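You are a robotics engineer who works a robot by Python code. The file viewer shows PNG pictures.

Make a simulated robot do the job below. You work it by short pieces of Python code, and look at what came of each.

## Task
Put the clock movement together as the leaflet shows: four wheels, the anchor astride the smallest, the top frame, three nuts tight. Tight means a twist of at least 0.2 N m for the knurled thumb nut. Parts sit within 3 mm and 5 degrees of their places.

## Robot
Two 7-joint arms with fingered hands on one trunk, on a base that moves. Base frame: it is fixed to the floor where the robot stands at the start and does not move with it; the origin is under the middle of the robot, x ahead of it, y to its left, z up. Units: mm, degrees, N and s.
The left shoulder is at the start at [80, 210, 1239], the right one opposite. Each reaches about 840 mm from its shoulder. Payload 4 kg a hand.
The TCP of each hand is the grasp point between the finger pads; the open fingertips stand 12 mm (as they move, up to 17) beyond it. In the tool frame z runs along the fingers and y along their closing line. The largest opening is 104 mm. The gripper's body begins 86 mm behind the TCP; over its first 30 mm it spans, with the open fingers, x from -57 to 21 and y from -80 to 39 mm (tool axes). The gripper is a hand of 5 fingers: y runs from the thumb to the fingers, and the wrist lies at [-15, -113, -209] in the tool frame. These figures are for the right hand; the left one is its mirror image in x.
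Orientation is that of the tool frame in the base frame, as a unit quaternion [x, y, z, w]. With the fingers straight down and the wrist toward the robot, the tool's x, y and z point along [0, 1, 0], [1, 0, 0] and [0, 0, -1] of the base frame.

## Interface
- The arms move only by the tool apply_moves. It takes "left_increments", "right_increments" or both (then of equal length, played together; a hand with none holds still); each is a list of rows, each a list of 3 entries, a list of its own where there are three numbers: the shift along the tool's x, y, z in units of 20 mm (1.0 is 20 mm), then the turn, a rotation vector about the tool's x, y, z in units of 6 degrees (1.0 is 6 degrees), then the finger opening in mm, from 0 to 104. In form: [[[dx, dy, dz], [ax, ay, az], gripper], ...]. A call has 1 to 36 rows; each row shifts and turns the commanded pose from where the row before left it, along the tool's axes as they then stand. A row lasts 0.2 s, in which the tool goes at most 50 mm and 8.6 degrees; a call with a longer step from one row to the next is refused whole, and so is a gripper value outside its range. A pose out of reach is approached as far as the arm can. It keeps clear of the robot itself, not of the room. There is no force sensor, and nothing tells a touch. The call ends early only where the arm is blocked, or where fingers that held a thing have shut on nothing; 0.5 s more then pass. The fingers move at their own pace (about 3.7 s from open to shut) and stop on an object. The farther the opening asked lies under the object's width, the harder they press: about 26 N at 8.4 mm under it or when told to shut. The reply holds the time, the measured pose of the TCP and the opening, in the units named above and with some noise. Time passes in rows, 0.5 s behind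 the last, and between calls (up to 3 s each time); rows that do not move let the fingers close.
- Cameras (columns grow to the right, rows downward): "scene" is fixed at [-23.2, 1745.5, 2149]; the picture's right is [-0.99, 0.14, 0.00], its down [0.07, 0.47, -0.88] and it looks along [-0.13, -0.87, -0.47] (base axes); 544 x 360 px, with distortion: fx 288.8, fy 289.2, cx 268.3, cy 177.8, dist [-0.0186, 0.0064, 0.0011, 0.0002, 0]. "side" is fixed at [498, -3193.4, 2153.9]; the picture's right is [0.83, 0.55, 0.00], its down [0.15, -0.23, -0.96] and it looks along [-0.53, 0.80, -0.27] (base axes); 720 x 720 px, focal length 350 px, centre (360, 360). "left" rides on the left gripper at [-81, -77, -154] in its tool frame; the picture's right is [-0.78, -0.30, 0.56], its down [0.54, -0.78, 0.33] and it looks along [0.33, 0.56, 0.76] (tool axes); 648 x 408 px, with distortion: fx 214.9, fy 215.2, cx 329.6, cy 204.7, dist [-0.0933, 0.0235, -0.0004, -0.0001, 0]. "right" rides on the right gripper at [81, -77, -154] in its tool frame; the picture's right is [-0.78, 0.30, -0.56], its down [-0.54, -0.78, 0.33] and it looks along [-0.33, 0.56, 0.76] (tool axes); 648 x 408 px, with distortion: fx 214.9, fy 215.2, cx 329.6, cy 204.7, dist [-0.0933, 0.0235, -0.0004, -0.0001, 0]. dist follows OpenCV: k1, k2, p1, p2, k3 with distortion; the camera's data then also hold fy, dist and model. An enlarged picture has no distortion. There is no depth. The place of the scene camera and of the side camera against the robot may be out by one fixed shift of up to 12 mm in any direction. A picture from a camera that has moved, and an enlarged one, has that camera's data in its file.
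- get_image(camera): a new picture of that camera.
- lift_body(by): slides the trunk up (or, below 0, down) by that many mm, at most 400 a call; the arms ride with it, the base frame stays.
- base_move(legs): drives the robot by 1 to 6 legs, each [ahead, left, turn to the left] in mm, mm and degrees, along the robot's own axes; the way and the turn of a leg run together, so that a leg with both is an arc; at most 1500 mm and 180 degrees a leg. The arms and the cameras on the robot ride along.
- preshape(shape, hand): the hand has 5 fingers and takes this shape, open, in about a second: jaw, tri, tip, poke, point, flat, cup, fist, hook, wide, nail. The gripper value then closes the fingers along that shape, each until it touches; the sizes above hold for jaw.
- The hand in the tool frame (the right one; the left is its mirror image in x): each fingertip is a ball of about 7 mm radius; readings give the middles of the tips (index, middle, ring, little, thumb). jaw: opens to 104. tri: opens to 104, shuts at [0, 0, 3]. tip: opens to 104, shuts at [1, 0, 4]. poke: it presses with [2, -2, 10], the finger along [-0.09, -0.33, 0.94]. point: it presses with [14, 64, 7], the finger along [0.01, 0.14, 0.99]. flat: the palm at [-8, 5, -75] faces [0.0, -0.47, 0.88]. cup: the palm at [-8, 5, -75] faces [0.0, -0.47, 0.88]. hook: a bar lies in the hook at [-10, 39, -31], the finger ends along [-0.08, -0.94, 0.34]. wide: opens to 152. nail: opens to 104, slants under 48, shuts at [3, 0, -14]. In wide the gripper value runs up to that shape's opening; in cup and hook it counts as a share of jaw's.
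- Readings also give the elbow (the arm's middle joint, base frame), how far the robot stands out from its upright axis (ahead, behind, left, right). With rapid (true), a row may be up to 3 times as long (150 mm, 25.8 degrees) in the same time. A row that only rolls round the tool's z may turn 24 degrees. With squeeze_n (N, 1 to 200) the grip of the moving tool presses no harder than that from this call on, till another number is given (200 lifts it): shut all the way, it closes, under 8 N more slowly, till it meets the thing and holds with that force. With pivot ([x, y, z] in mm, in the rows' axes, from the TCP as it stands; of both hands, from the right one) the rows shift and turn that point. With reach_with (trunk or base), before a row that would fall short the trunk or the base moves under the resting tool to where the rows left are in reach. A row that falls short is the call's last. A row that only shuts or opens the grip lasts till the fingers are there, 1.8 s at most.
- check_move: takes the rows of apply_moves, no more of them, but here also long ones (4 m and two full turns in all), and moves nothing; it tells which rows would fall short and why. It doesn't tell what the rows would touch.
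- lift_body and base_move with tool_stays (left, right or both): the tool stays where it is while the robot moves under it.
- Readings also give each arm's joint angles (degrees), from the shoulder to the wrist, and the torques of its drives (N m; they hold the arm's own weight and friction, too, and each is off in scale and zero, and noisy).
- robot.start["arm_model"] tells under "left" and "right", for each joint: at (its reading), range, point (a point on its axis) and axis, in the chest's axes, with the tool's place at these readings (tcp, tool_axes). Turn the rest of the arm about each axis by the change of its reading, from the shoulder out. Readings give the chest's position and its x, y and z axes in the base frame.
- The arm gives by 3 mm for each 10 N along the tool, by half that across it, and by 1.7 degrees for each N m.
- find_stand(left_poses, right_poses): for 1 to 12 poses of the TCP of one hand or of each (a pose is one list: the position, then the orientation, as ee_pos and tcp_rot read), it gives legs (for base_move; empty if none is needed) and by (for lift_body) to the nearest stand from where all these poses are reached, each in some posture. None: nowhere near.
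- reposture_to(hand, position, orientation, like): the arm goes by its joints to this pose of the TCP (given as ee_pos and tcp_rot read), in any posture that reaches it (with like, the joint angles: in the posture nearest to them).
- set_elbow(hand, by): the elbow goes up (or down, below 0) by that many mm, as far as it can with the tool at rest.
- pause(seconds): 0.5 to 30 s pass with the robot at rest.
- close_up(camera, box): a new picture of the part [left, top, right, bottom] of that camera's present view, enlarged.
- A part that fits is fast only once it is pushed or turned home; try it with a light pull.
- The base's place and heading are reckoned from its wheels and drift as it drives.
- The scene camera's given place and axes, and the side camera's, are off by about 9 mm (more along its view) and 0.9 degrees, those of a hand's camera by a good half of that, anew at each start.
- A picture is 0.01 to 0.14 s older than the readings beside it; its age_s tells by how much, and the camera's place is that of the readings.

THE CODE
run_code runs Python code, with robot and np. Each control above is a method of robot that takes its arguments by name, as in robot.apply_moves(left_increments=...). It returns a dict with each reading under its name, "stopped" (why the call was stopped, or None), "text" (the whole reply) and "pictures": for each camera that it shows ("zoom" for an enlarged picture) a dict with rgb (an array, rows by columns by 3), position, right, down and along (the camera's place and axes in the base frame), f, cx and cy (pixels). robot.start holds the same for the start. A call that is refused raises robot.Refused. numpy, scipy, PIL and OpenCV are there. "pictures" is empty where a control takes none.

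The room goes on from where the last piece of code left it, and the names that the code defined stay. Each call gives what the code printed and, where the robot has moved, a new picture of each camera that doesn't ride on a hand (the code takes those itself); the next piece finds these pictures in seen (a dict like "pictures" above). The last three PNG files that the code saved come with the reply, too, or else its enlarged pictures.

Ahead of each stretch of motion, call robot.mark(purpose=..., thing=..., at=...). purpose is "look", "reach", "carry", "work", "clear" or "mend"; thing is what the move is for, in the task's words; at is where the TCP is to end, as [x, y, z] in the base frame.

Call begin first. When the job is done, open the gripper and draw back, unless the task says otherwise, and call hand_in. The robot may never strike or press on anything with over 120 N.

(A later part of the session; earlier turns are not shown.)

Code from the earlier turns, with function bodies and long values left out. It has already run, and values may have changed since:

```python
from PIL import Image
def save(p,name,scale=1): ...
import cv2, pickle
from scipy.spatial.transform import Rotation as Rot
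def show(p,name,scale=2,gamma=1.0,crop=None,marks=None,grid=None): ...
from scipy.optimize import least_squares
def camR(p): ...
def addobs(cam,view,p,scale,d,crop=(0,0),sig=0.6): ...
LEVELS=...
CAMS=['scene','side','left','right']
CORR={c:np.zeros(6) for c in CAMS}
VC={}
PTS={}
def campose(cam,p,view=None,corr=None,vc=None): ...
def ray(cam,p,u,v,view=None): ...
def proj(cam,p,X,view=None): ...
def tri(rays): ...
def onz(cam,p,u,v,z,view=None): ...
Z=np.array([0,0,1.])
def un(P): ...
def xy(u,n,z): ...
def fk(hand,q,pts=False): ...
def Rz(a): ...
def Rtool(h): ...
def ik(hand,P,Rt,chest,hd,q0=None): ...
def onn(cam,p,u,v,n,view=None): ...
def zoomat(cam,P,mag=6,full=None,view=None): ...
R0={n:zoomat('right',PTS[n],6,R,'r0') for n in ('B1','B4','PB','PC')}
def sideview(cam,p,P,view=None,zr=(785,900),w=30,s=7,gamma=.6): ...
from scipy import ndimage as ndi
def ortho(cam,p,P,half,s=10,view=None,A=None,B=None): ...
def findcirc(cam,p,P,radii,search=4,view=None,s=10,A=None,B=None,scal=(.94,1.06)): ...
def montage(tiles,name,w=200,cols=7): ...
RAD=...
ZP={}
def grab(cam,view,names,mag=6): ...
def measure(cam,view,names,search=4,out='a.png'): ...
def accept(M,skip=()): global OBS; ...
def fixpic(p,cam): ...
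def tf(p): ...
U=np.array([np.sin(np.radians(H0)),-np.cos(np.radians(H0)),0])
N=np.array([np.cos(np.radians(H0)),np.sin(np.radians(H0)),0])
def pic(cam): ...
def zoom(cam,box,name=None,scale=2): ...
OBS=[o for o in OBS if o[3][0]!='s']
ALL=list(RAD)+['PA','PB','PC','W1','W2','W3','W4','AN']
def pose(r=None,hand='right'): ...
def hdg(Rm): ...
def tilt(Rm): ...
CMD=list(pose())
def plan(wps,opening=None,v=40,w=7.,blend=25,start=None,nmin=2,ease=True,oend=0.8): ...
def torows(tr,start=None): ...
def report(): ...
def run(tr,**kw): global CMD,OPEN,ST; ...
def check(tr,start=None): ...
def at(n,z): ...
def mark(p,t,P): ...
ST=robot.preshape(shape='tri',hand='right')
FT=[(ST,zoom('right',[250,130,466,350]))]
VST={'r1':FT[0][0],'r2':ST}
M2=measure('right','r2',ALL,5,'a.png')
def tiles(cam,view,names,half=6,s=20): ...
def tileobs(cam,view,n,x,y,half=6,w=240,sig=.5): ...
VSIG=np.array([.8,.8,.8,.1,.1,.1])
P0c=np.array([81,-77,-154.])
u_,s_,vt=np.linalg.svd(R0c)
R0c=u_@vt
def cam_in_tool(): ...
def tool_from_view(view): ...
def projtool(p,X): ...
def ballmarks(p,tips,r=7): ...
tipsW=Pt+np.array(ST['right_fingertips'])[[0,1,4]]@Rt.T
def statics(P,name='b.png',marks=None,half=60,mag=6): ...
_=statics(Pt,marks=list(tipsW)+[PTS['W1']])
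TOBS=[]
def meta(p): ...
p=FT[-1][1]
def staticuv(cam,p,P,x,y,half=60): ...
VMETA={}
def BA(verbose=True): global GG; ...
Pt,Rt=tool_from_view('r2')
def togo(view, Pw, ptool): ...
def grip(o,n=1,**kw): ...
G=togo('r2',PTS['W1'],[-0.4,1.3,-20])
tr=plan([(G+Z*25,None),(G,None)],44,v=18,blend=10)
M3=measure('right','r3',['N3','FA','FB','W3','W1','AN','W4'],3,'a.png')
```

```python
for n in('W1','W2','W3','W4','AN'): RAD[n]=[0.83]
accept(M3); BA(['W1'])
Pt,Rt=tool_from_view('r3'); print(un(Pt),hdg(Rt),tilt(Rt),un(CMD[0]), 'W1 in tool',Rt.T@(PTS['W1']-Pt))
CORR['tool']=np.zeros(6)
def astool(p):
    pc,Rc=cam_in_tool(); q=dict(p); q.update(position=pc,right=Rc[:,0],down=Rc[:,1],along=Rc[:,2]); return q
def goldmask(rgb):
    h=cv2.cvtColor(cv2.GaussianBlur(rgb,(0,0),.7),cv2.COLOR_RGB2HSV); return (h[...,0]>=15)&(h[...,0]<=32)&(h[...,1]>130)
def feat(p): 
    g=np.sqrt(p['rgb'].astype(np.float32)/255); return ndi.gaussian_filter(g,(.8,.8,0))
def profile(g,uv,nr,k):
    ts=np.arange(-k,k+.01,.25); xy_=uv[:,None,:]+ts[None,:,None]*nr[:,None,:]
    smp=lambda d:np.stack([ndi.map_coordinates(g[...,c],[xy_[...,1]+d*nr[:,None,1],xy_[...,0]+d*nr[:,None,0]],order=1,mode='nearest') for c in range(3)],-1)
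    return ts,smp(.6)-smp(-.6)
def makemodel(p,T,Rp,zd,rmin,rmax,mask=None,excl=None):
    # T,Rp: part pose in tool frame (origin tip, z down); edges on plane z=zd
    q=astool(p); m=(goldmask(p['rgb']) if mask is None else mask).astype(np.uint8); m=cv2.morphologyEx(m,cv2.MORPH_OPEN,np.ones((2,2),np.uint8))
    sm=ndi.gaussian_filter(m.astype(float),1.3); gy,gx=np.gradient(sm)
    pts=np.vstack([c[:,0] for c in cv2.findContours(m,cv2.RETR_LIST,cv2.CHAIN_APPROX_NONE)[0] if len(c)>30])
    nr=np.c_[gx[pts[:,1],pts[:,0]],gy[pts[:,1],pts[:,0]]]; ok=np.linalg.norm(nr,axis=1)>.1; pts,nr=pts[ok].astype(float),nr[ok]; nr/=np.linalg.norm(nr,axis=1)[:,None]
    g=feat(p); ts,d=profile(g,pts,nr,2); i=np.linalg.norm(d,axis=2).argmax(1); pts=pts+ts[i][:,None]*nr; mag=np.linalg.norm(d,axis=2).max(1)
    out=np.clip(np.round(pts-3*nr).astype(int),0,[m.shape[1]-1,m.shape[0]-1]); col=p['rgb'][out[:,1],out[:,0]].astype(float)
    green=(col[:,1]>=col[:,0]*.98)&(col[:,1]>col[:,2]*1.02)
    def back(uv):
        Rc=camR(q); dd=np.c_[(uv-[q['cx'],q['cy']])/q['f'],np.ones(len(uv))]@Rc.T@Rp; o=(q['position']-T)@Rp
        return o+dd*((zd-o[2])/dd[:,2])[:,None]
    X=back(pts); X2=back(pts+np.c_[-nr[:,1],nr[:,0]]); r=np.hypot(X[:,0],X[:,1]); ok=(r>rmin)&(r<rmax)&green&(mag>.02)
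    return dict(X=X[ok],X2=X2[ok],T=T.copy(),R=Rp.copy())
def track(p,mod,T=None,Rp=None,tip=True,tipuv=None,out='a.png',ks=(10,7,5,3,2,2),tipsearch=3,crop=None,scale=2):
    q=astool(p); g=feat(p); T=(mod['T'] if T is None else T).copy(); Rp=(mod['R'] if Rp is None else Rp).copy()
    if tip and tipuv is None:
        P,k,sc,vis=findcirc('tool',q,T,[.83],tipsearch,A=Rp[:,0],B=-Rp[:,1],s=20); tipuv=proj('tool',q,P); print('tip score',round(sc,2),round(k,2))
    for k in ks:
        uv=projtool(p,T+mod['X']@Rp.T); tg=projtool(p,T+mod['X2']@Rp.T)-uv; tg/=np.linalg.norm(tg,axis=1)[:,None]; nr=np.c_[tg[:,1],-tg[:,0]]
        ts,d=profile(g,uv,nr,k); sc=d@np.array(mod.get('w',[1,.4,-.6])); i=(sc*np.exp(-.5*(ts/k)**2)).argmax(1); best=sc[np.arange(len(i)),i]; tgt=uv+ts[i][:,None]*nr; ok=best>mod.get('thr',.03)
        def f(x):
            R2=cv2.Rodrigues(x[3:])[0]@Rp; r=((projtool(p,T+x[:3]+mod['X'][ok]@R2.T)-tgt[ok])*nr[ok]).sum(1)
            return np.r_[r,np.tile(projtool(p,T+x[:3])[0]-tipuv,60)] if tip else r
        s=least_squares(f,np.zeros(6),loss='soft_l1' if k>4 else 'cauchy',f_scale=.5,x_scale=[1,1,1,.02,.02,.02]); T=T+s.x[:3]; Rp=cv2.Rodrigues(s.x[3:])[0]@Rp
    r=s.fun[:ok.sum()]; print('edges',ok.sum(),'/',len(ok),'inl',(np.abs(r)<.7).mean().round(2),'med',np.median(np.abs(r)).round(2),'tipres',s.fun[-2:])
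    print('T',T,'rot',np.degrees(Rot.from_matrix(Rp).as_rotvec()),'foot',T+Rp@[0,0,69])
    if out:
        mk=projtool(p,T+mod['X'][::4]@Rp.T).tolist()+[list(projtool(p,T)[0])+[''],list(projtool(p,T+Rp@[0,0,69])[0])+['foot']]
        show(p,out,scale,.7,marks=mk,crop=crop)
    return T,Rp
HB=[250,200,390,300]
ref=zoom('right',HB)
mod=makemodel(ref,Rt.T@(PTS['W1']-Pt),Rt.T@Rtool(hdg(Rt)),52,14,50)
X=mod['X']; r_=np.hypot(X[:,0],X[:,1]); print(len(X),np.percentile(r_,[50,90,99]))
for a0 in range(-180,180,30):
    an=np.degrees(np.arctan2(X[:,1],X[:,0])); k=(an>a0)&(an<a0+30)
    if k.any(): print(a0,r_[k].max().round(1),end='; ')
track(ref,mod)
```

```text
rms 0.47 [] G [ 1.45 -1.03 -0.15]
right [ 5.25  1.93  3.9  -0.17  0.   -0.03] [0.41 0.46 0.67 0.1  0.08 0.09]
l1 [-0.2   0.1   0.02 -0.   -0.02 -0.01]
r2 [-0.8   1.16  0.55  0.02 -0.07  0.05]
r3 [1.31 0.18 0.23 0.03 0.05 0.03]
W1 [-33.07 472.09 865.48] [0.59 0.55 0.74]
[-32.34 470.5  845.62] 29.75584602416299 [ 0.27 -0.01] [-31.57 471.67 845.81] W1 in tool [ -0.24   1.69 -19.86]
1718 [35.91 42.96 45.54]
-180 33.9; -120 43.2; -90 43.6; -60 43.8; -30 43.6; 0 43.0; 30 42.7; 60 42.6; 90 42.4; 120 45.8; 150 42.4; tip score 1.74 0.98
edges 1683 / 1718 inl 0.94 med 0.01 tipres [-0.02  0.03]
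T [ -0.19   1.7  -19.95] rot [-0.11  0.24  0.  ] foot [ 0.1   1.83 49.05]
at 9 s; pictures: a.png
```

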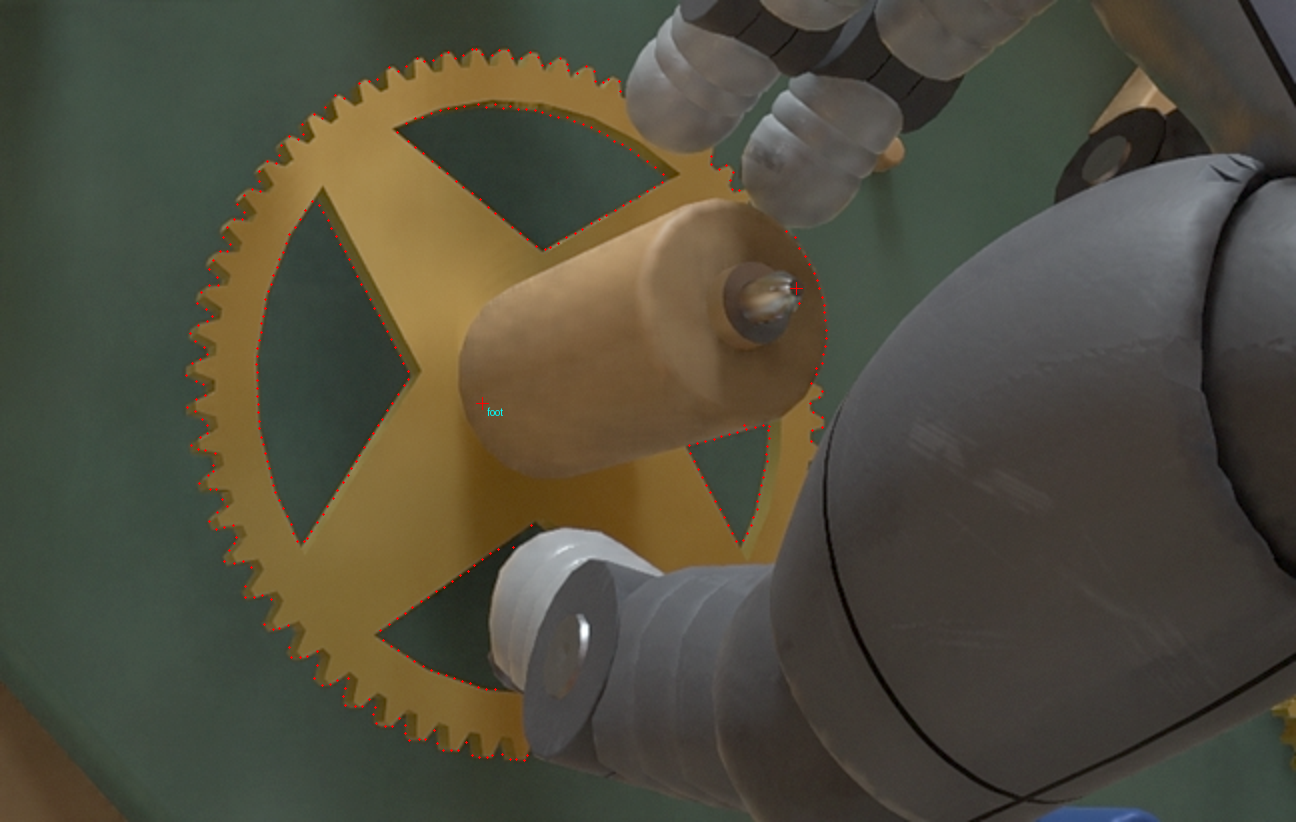

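```python
an=np.degrees(np.arctan2(mod['X'][:,1],mod['X'][:,0])); k=~((an>115)&(an<158)); mod['X']=mod['X'][k];mod['X2']=mod['X2'][k]
MOD={'W1':mod}
grip(0,squeeze_n=15)
T,Rp=track(zoom('right',HB),mod)
```

```text
t 10.4 stop None | meas [-31.88 471.57 846.2 ] h 29.77 tilt [0.09 0.07] | meas-cmd [-0.31 -0.1   0.39] [ 0.07 -0.09 -0.23] | open 15.3
  q [-22.1, 22.0, -20.1, 85.5, -0.6, -70.1, 13.1] tau [-0.28, 8.54, 0.65, 6.63, -0.08, 0.82, -0.06] elbow [233. 173. 955.] chest z 1239.1
  tips [[8.8, 15.3, 3.4], [-9.5, 14.7, 4.3], [-25.3, -7.5, -59.6], [-35.6, -8.5, -66.2], [1.2, -16.9, 3.5]]
tip score 2.12 1.02
edges 1413 / 1620 inl 0.95 med 0.25 tipres [ 0.07 -0.01]
T [  1.27  -0.28 -19.59] rot [-1.61 -1.19  0.67] foot [-0.18  1.65 49.37]
at 10 s; pictures: scene, side, a.png
```

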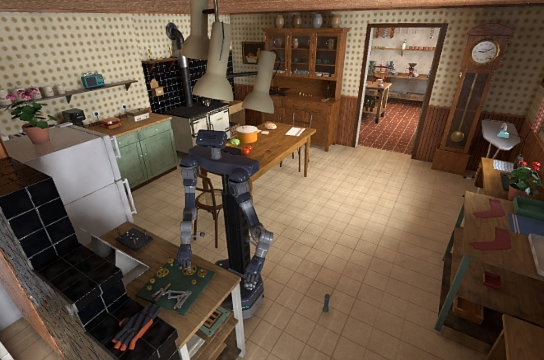

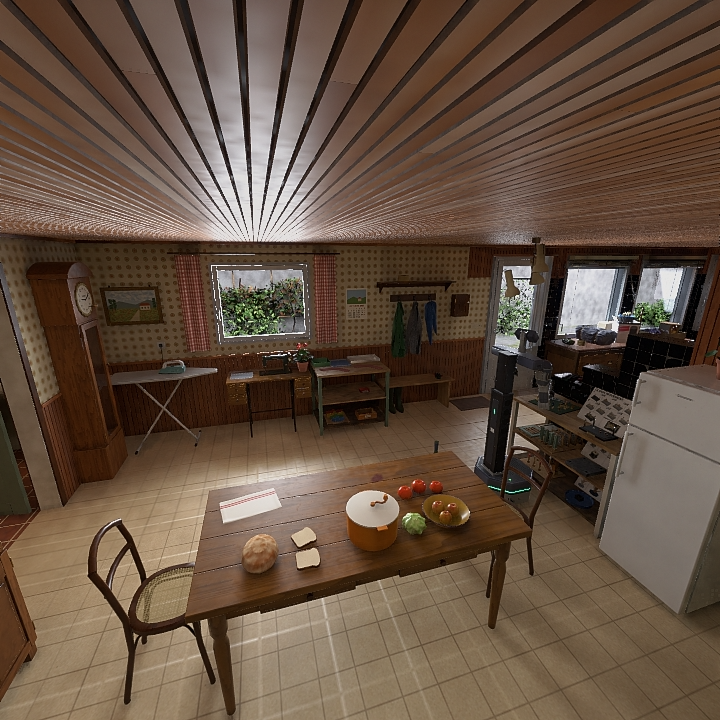

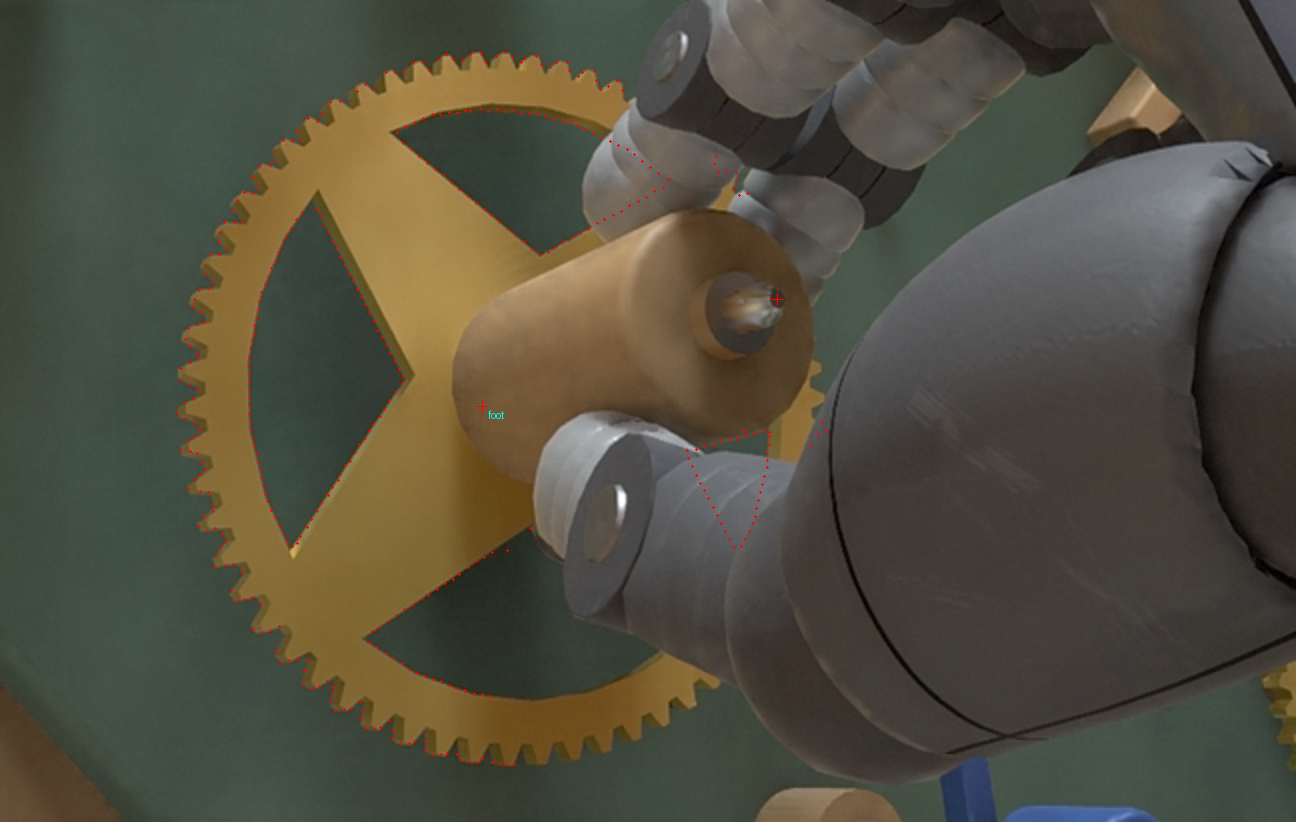

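```python
P0=CMD[0].copy(); Hv=at('B1',885)
mark('carry','largest wheel',at('B1',857))
tr=plan([(P0+Z*14,None)],v=7,ease=False)
tr+=plan([(P0+Z*118,None),(at('B1',964),Rtool(18)),(Hv,None)],start=tr[-1][:2],blend=45)
print(len(tr)); c=check(tr)
if 'every row' in c['text']:
    run(tr)
    T,Rp=track(zoom('right',HB),mod,T,Rp)
    VST['r4']=ST; Rf=pic('right'); show(Rf,'b.png',2,.7)
    _=statics(at('B1',860),'c.png',marks=[PTS['B1'],PTS['PA']])
```

```text
22
check: every row is in reach
right fingertips at the last pose, as now bent (base frame): [[663.0, 26.0, 880.0], [680.0, 19.0, 880.0], [685.0, -8.0, 943.0], [695.0, -13.0, 950.0], [658.0, -6.0, 881.0]]
t 15.5 stop None | meas [490.15 448.77 884.2 ] h 18.05 tilt [0.14 0.21] | meas-cmd [-1.13 -1.41 -0.8 ] [ 0.21 -0.14  0.05] | open 15.4
  q [37.0, 26.4, 12.8, 86.6, 28.4, -95.9, -60.4] tau [-0.47, 10.04, -0.05, 6.71, 0.95, 0.53, -0.04] elbow [327. 174. 961.] chest z 1239.6
  tips [[8.0, 14.7, 3.5], [-9.1, 13.8, 4.6], [-25.5, -3.4, -65.6], [-37.1, -5.6, -70.2], [0.1, -16.3, 2.5]]
tip score 1.75 0.96
edges 1422 / 1620 inl 0.93 med 0.25 tipres [ 0.01 -0.01]
T [  0.31  -0.1  -19.55] rot [-0.74  0.77  1.41] foot [ 1.23  0.81 49.44]
at 16 s; pictures: scene, side, a.png, b.png, c.png
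```

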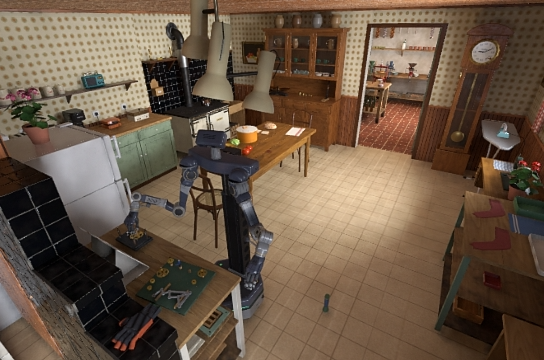

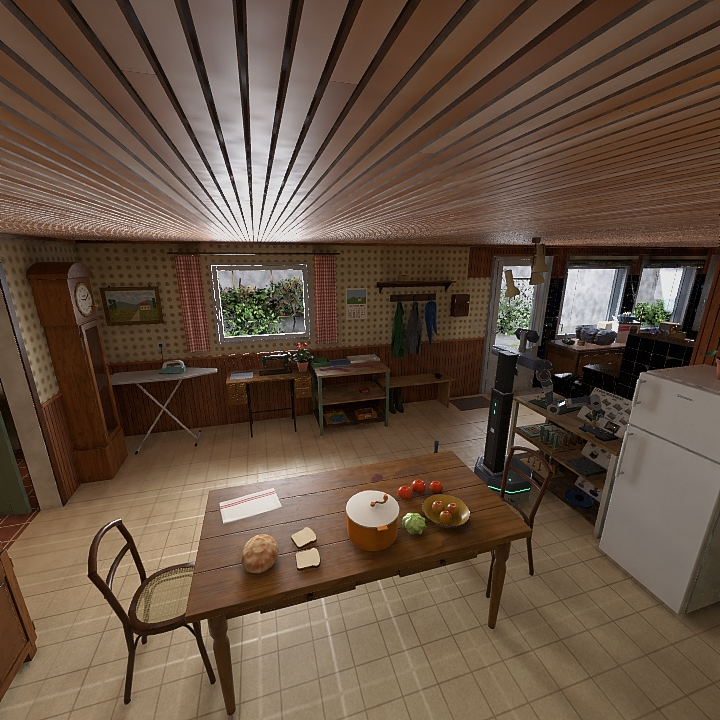

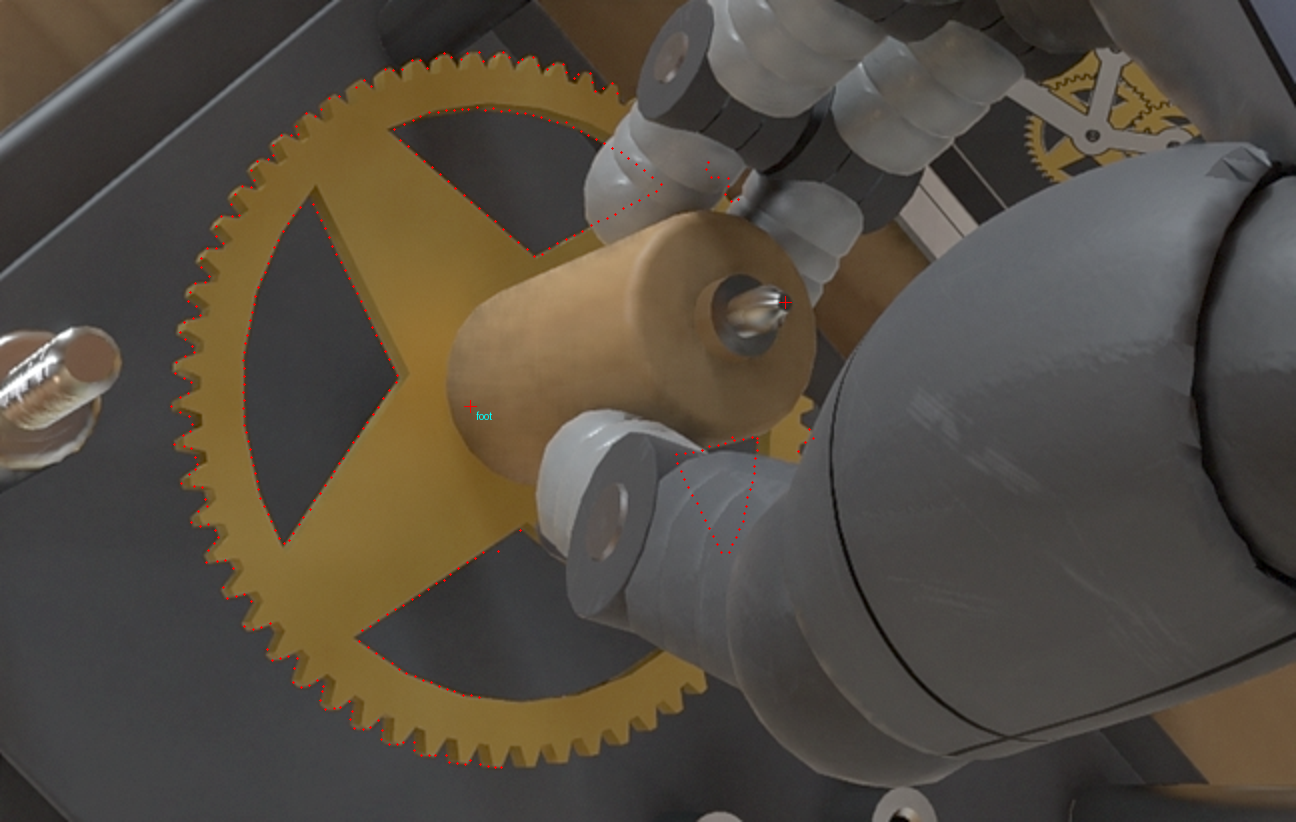

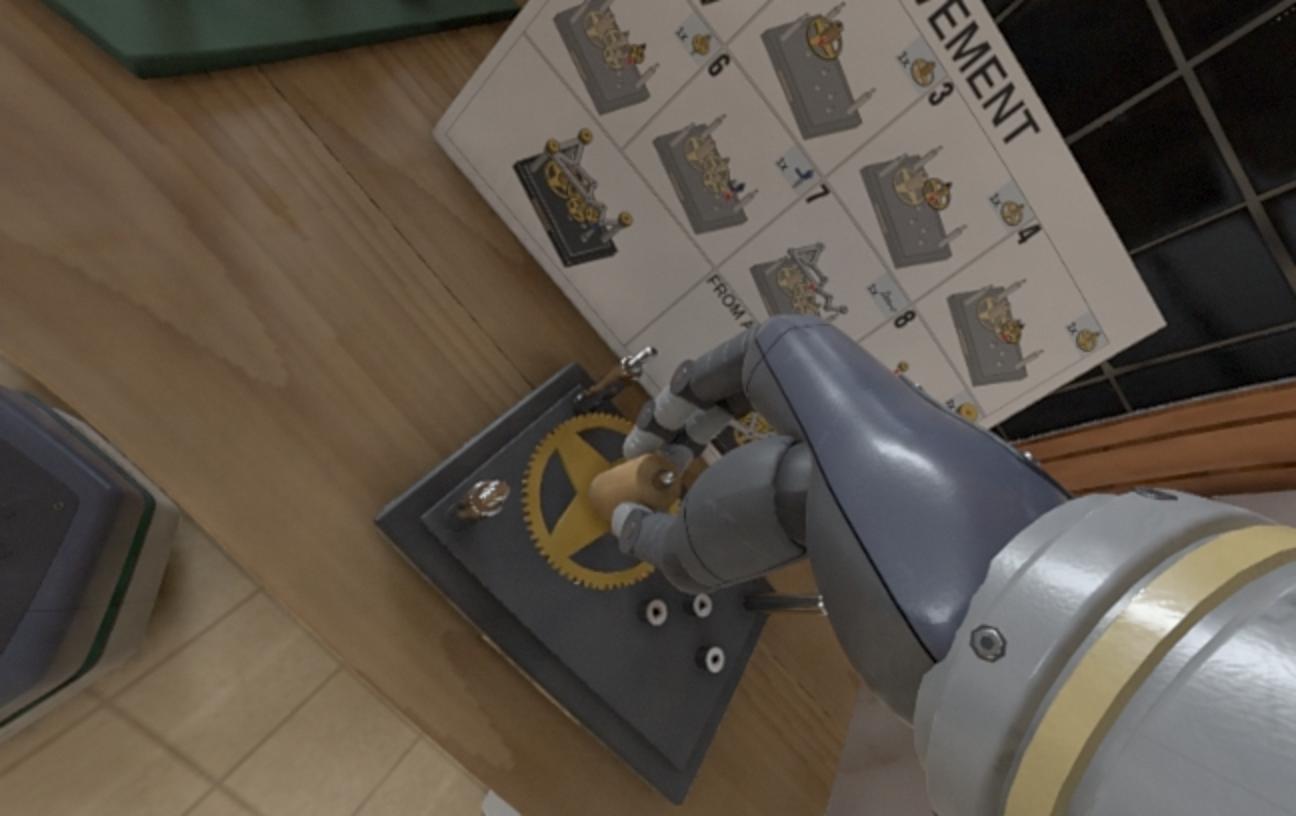

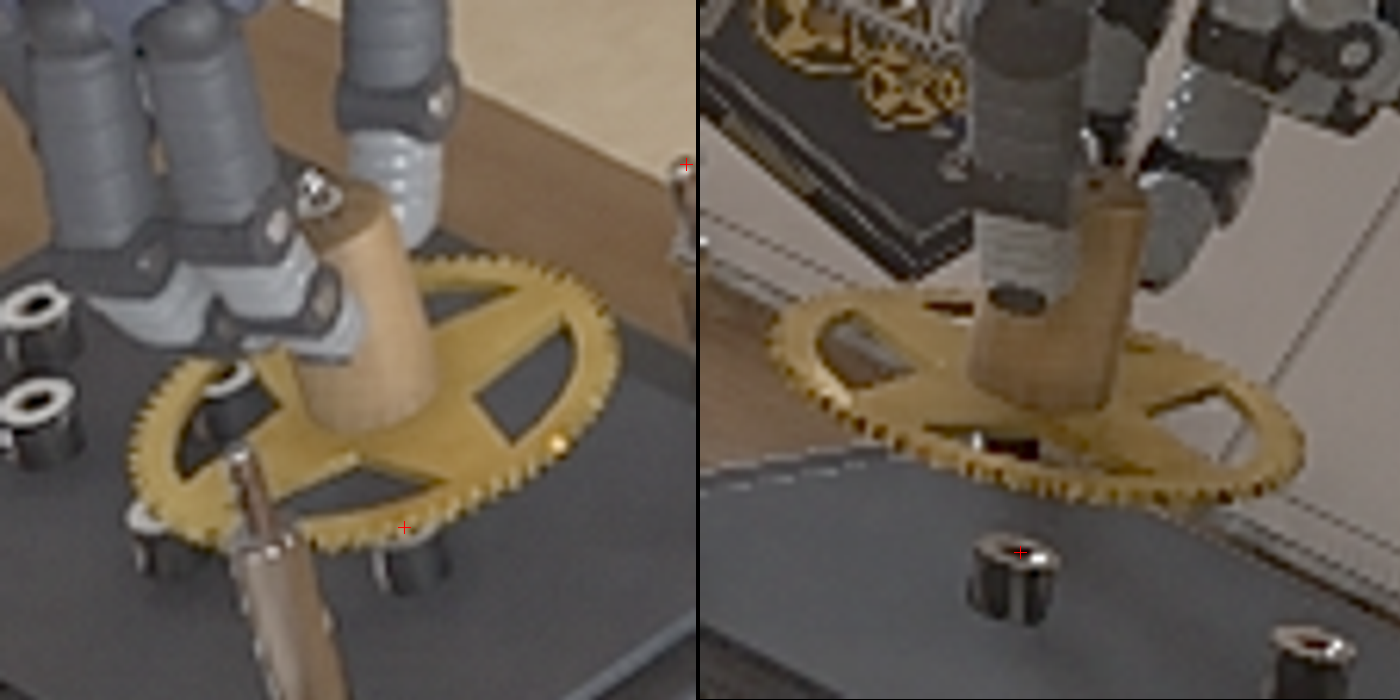

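```python
for n in('PA','PB','PC'): RAD[n]=[2.0]
grab('right','r4',['B3','B4','B5','PA','PB','Cfl','Cfr'])
M4=measure('right','r4',ALL,3,'a.png')
M1b=measure('right','r1',['PA','PB','PC'],1.5,'b.png')
ZP['r0'].update(PA=R0['B1'],PB=R0['PB'],PC=R0['PC'])
M0b=measure('right','r0',['PA','PB','PC'],1.5,'c.png')
```

```text
B3 [-1.08 -1.52] 0.998 5.04 | B4 [-1.06 -1.8 ] 0.993 3.66 | B5 [-1.42 -1.89] 0.996 5.65 | PA [-1.7  -0.87] 0.866 0.84 | PB [ 0.45 -0.93] 0.96 5.27 | 
PA [0.66 0.25] 1.007 1.66 | PB [0.91 0.1 ] 1.007 0.97 | PC [1.02 0.03] 0.97 1.19 | 
PA [0.17 0.04] 0.963 1.08 | PB [ 0.38 -0.09] 0.942 2.84 | PC [0.67 0.19] 0.918 0.66 |
at 16 s; pictures: a.png, b.png, c.png
```

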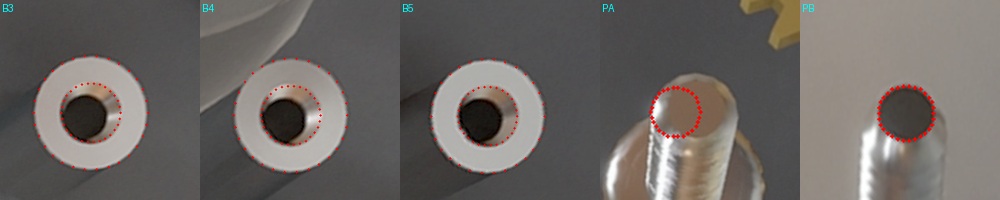

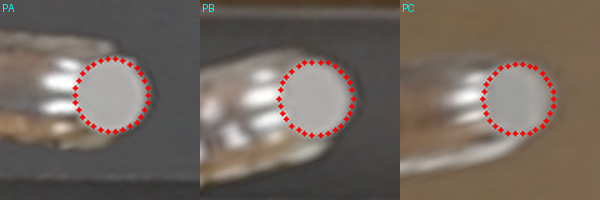

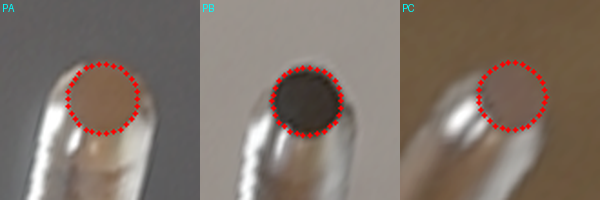

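```python
for n in('PA','PB','PC'): RAD[n]=[1.95]
accept(tileobs('right','r4','PA',96,107,half=7,w=200)); accept(M4,skip=['PA']); accept(M1b); accept(M0b)
BA(['B1','B2','B3','B4','B5','PA','PB','PC'])
def partw(view,T,Rp,target,L=69):
    Pt,Rt=tool_from_view(view); top=Pt+Rt@T; ax=Rt@Rp[:,2]; foot=top+ax*L
    print('tool',un(Pt),'vs cmd',un(Pt-CMD[0]),'| top-target',un(top-target),'foot-target',un(foot-target),'tilt',np.degrees(un(ax)[:2])); return top,ax,foot
top,ax,foot=partw('r4',T,Rp,PTS['B1'])
```

```text
rms 0.47 [] G [ 1.44 -0.65 -0.21]
right [ 5.13  1.83  3.97 -0.2   0.04 -0.04] [0.39 0.41 0.65 0.07 0.07 0.07]
r2 [-0.89  1.24  0.71  0.03 -0.07  0.08]
r3 [1.25 0.26 0.4  0.03 0.04 0.07]
r4 [ 0.39  0.39 -0.05  0.06  0.05 -0.24]
B1 [491.64 449.73 818.73] [0.71 0.64 0.78]
B2 [535.84 469.93 818.73] [0.77 0.68 0.78]
B3 [561.49 438.57 818.73] [0.78 0.7  0.78]
B4 [585.51 462.12 818.73] [0.82 0.73 0.78]
B5 [611.46 443.54 818.73] [0.84 0.76 0.78]
PA [448.04 401.96 890.41] [0.64 0.59 0.73]
PB [449.05 497.8  890.41] [0.67 0.6  0.72]
PC [624.8  494.47 890.41] [0.87 0.77 0.73]
tool [489.41 449.18 884.77] vs cmd [-1.87 -1.   -0.23] | top-target [-2.58 -0.81 85.59] foot-target [-3.42  0.   16.6 ] tilt [-0.7   0.67]
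at 16 s; pictures: none, as the robot has not moved
```

```python
def align(view,T,Rp,target,h,L=69,yaw=0):
    # commanded pose with part upright, foot h above target
    Pt,Rt=tool_from_view(view); ax=Rt@Rp[:,2]; c=np.cross(ax,-Z); D=Rz(yaw)@Rot.from_rotvec(c).as_matrix()
    Pn=target+Z*h-D@Rt@(T+Rp[:,2]*L)
    return CMD[0]+Pn-Pt,D@CMD[1]
def locate(view,names,search=3,out='b.png',minsc=2.0,skip=()):
    VST[view]=ST; ZP[view]={}; VC.pop(view,None); grab('right',view,names)
    M={};tl=[]
    for n in names:
        if n not in ZP[view]: continue
        p=ZP[view][n]; P,k,sc,vis=findcirc('right',p,PTS[n],RAD[n],search,view); tl.append(('%s %.1f'%(n,sc),vis))
        if sc>minsc and n not in skip and abs(k-1)<(.03 if RAD[n][0]>3 else .12): M[n]=('right',view,meta(p),n,*proj('right',p,P,view),.5)
    if out: montage(tl,out,140,10)
    LASTM[view]=M; return resect(view,M)
LASTM={}
def resect(view,M):
    p0=list(ZP[view].values())[0]; VMETA[view]=meta(p0); Pm,Rm=pose(VST[view])
    def f(x):
        VC[view]=x; Pt,Rt=tool_from_view(view); D=Rt@Rm.T
        return np.concatenate([(proj('right',o[2],PTS[n],view)-o[4:6])/.7 for n,o in M.items()]+[x/VSIG,(Pt-Pm)/.9,np.degrees([D[2,1],D[0,2],D[1,0]])/.15])
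    s=least_squares(f,np.zeros(6),loss='soft_l1',f_scale=2); VC[view]=s.x
    Pt,Rt=tool_from_view(view)
    print('resect',{n:round(float(np.hypot(*s.fun[2*i:2*i+2])),1) for i,n in enumerate(M)},'tool-cmd',un(Pt-CMD[0]),'tilt',tilt(Rt),'h %.2f'%hdg(Rt)); return M
def tool_from_view(view):
    o,Rm=campose('right',VMETA[view],view); pc,Rc=cam_in_tool(); Rt=Rm@Rc.T; return o-Rt@pc,Rt
Pn,Rn=align('r4',T,Rp,PTS['B1'],2.5)
run(plan([(Pn+Z*7,Rn),(Pn,None)],v=8,blend=3))
M5=locate('r5',['B3','B4','B5','PB','PA'])
T,Rp=track(zoom('right',HB),mod,T,Rp,out=None)
top,ax,foot=partw('r5',T,Rp,PTS['B1'])
```

```text
t 17.4 stop None | meas [493.95 450.67 868.8 ] h 17.93 tilt [ 0.28 -0.5 ] | meas-cmd [-0.15 -0.08 -2.11] [ 0.17  0.41 -0.07] | open 15.4
  q [37.1, 26.0, 12.6, 84.4, 27.8, -93.8, -61.7] tau [-0.1, 9.88, -0.25, 6.93, 0.86, 0.57, -0.03] elbow [324. 172. 961.] chest z 1239.6
  tips [[9.0, 14.6, 3.2], [-9.8, 13.5, 4.2], [-25.5, -3.4, -65.6], [-37.1, -5.6, -70.2], [1.1, -15.2, 3.2]]
resect {'B3': 0.2, 'B4': 0.2, 'B5': 0.1, 'PB': 0.5} tool-cmd [-2.   -0.34 -0.95] tilt [ 0.37 -0.4 ] h 17.92
tip score 1.98 0.97
edges 1365 / 1620 inl 0.92 med 0.25 tipres [0.03 0.  ]
T [  0.98   0.08 -19.55] rot [-0.73 -0.6   3.97] foot [ 0.23  0.93 49.44]
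tool [492.1  450.41 869.97] vs cmd [-2.   -0.34 -0.95] | top-target [-0.62  0.59 70.78] foot-target [0.28 1.15 1.79] tilt [0.75 0.47]
at 17 s; pictures: scene, side, b.png
```

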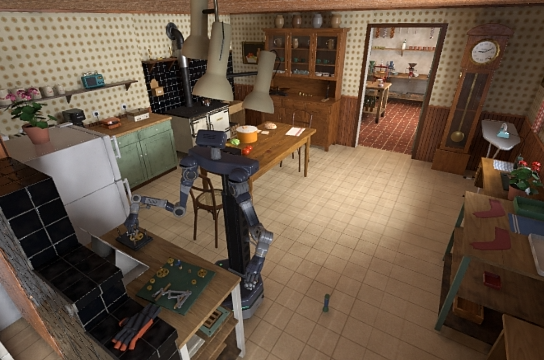

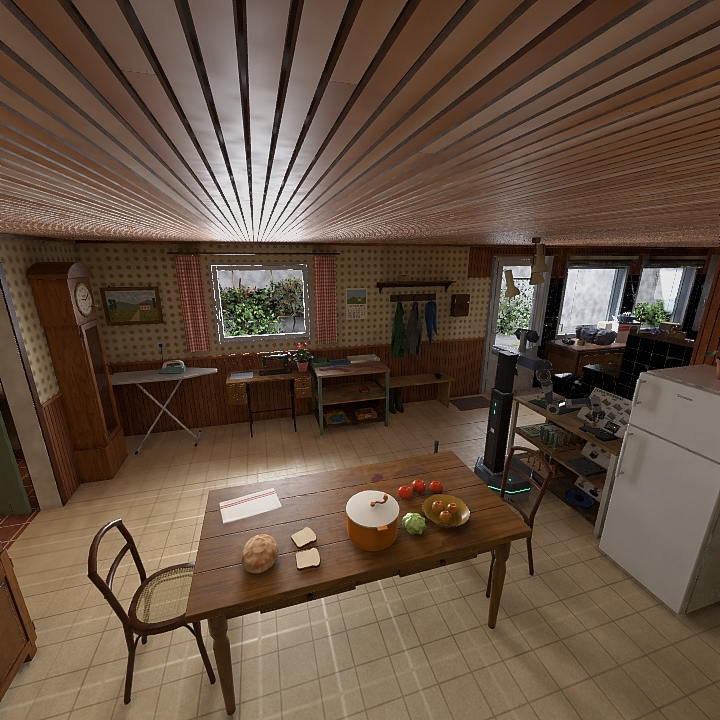

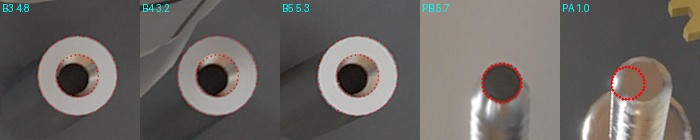

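```python
d=xy(0.1,-0.9,0)
run(plan([(CMD[0]+d-Z*3,None),(CMD[0]+d-Z*13.6,None)],v=4,blend=1,ease=False))
M6=locate('r6',['B3','B4','B5','PB'],out=None)
T,Rp=track(zoom('right',HB),mod,T,Rp,out=None)
top,ax,foot=partw('r6',T,Rp,PTS['B1'])
_=statics(at('B1',850),'c.png',marks=[PTS['B1']])
```

```text
t 18.4 stop None | meas [493.42 448.86 857.6 ] h 17.93 tilt [ 0.28 -0.5 ] | meas-cmd [-0.78 -0.99  0.29] [ 0.17  0.41 -0.07] | open 15.3
  q [37.2, 25.0, 12.7, 83.2, 28.0, -92.0, -62.9] tau [0.31, 9.74, -0.04, 5.94, 0.76, 0.57, -0.13] elbow [323. 171. 959.] chest z 1239.7
  tips [[9.0, 14.6, 3.2], [-9.8, 13.5, 4.2], [-25.5, -3.4, -65.6], [-37.1, -5.6, -70.2], [1.1, -15.2, 3.2]]
resect {'B3': 0.5, 'B4': 0.2, 'B5': 0.3, 'PB': 0.3} tool-cmd [-1.99 -0.65  0.64] tilt [ 0.32 -0.5 ] h 17.95
tip score 2.03 0.97
edges 1360 / 1620 inl 0.94 med 0.25 tipres [0.04 0.  ]
T [  0.7    0.15 -19.72] rot [-0.5  -0.12  3.64] foot [ 0.54  0.75 49.28]
tool [492.21 449.21 857.95] vs cmd [-1.99 -0.65  0.64] | top-target [-0.25 -0.42 58.94] foot-target [  0.1   -0.41 -10.06] tilt [0.3  0.01]
at 18 s; pictures: scene, side, c.png
```

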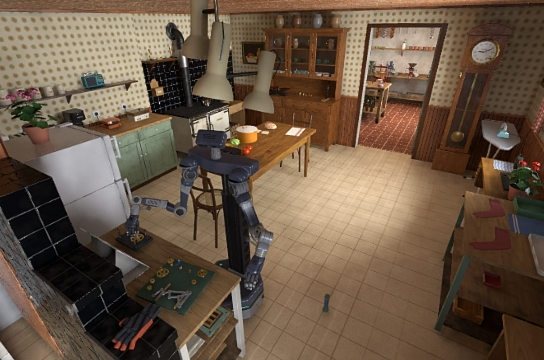

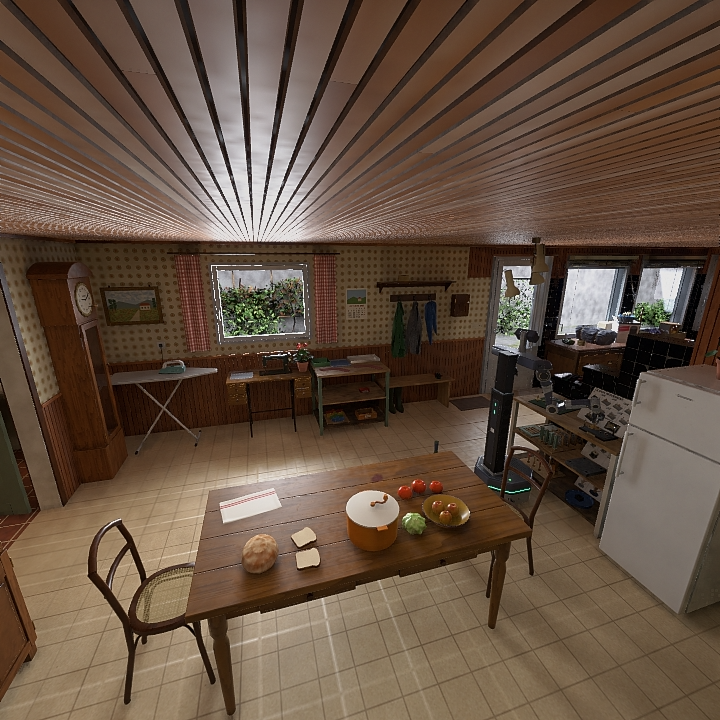

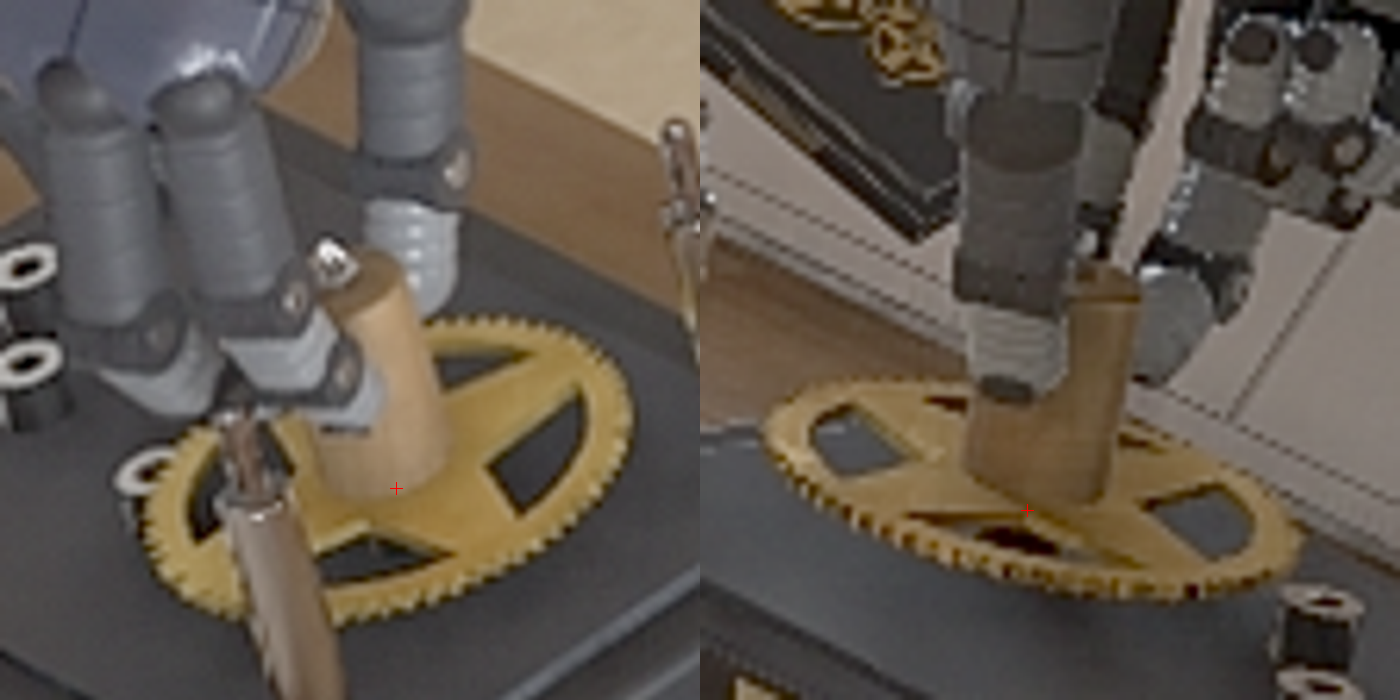

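```python
def circz(cam,p,P,r,zs,view=None,rs=None):
    g=np.sqrt(p['rgb'].astype(np.float32)/255); g=ndi.gaussian_filter(g,(.7,.7,0)); th=np.linspace(0,2*np.pi,120,endpoint=False); D=np.c_[np.cos(th),np.sin(th),0*th]; out=[]
    for rr in (rs if rs is not None else [r]):
      for z in zs:
        C=np.array([P[0],P[1],z]); a=proj(cam,p,C+D*(rr-.15),view); b=proj(cam,p,C+D*(rr+.15),view)
        sm=lambda uv:np.stack([ndi.map_coordinates(g[...,c],[uv[:,1],uv[:,0]],order=1) for c in range(3)],-1)
        out.append((np.sqrt(np.linalg.norm(sm(a)-sm(b),axis=1)).mean(),rr,z))
    return sorted(out)[::-1]
def circ(P,z,r,n=40): th=np.linspace(0,2*np.pi,n,endpoint=False); return np.array([P[0],P[1],z])+r*np.c_[np.cos(th),np.sin(th),0*th]
print(PTS['W4'][2],PTS['PB'][2],PTS['B1'][2],PTS['F1'][2],PTS['N1'][2])
Image.fromarray(np.hstack([sideview('right',ZP['r6']['PB'],PTS['PB'],'r6',zr=(850,896),w=10,s=18),sideview('right',ZP['r1']['PC'],PTS['PC'],'r1',zr=(850,896),w=10,s=18),sideview('right',ZP['r3']['W4'],PTS['W4'],'r3',zr=(826,872),w=10,s=18),sideview('right',ZP['r3']['AN'],PTS['AN'],'r3',zr=(784,830),w=12,s=18)])).save('a.png')
```

```text
865.2177373919216 890.4110879782638 818.7293630038532 811.6506342718784 806.8052687198827
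at 18 s; pictures: a.png
```

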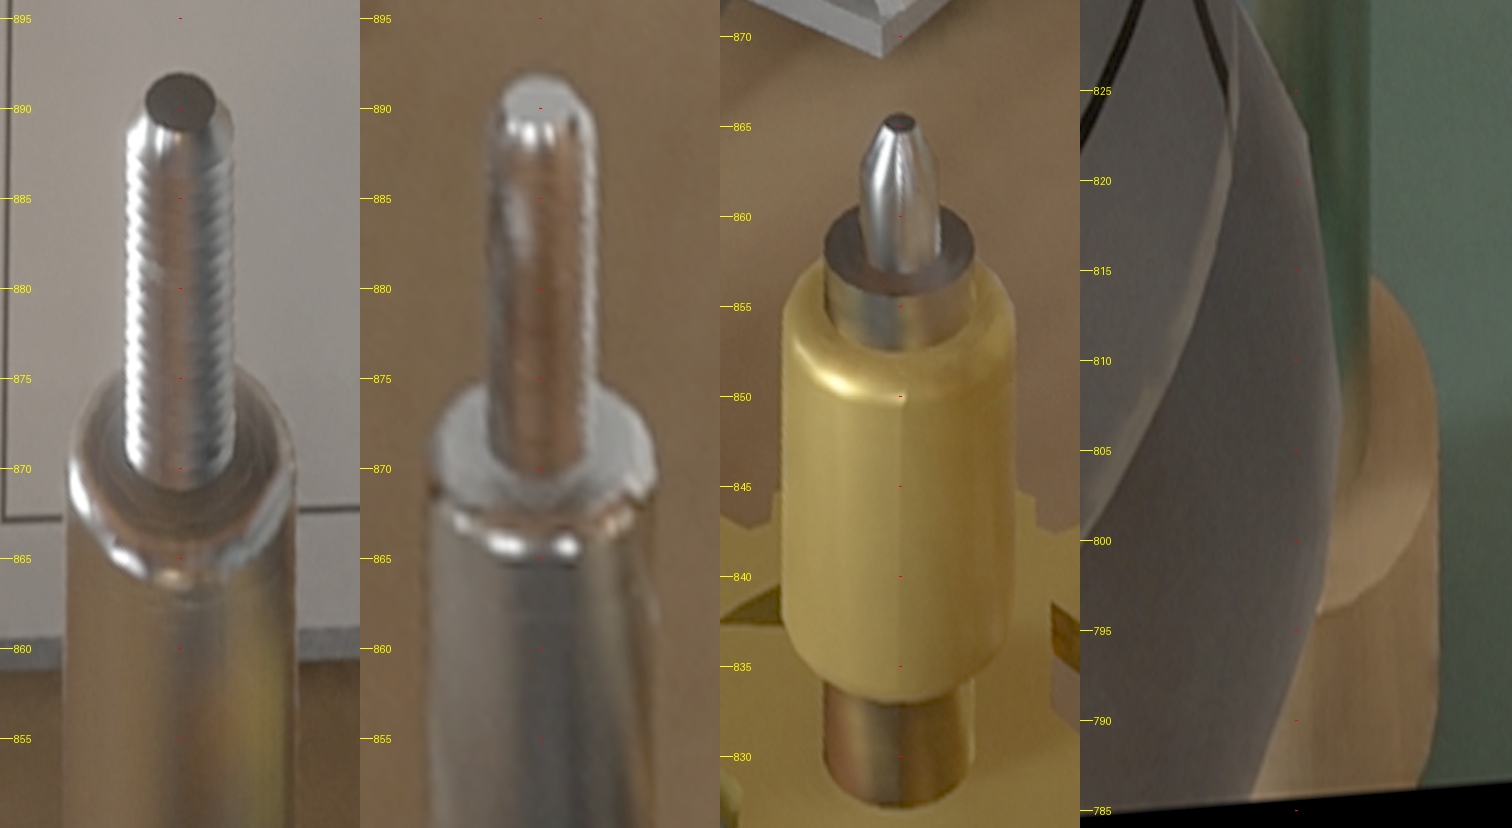

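```python
accept(M5); accept(M6)
mark('clear','largest wheel',CMD[0]+Z*70)
grip(34)
p_rel=zoom('right',HB); T,Rp=track(p_rel,mod,T,Rp,out=None); locate('t',['B3','B4','B5','PB'],out=None); partw('t',T,Rp,PTS['B1'])
mark('reach','second wheel',at('W2',850))
tr=plan([(CMD[0]+Z*80,None),(at('W2',925),Rtool(20)),(at('W2',886),None)],34,blend=35)
run(tr)
M7=locate('r7',['W2','AN','W4','N1','N2','F5','FC','F3','FA','N3'])
zoom('right',[220,140,420,320],'a.png');
```

```text
t 19.9 stop None | meas [493.77 448.77 857.2 ] h 17.93 tilt [ 0.28 -0.5 ] | meas-cmd [-0.43 -1.08 -0.11] [ 0.17  0.41 -0.07] | open 33.6
  q [37.2, 25.0, 12.7, 83.1, 28.0, -91.9, -62.9] tau [-0.2, 9.41, -0.1, 6.36, 0.72, 0.4, -0.06] elbow [323. 171. 959.] chest z 1239.6
  tips [[8.4, 23.8, 4.2], [-8.8, 23.9, 4.5], [-24.8, -6.0, -57.3], [-36.6, -8.2, -61.6], [0.2, -24.1, 2.5]]
tip score 1.81 0.99
edges 1499 / 1620 inl 0.92 med 0.25 tipres [0.02 0.02]
T [  0.74   0.29 -20.13] rot [-0.45  0.3   3.62] foot [ 1.08  0.85 48.87]
resect {'B3': 0.6, 'B4': 0.5, 'B5': 0.9, 'PB': 0.1} tool-cmd [-1.58 -0.54  0.15] tilt [ 0.37 -0.5 ] h 17.95
tool [492.61 449.32 857.46] vs cmd [-1.58 -0.54  0.15] | top-target [ 0.05 -0.19 58.85] foot-target [  0.    -0.37 -10.15] tilt [-0.04 -0.15]
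t 24.4 stop None | meas [ 86.53 574.53 884.3 ] h 19.80 tilt [-0.16  0.04] | meas-cmd [-1.1  -1.98 -1.7 ] [ 0.04  0.16 -0.2 ] | open 33.6
  q [-10.6, 30.5, -9.8, 80.5, 4.9, -73.4, 0.8] tau [0.21, 10.39, 0.66, 6.51, 0.08, 0.99, -0.1] elbow [240. 217. 970.] chest z 1238.3
  tips [[8.7, 23.6, 4.2], [-8.8, 23.9, 4.5], [-25.9, -6.7, -54.4], [-36.6, -8.2, -61.6], [0.2, -24.1, 2.5]]
resect {'F5': 0.1, 'FC': 0.5, 'F3': 0.1, 'FA': 0.5, 'N3': 0.3} tool-cmd [-1.25 -2.6  -0.98] tilt [-0.12  0.05] h 19.76
at 24 s; pictures: scene, side, b.png, a.png
```

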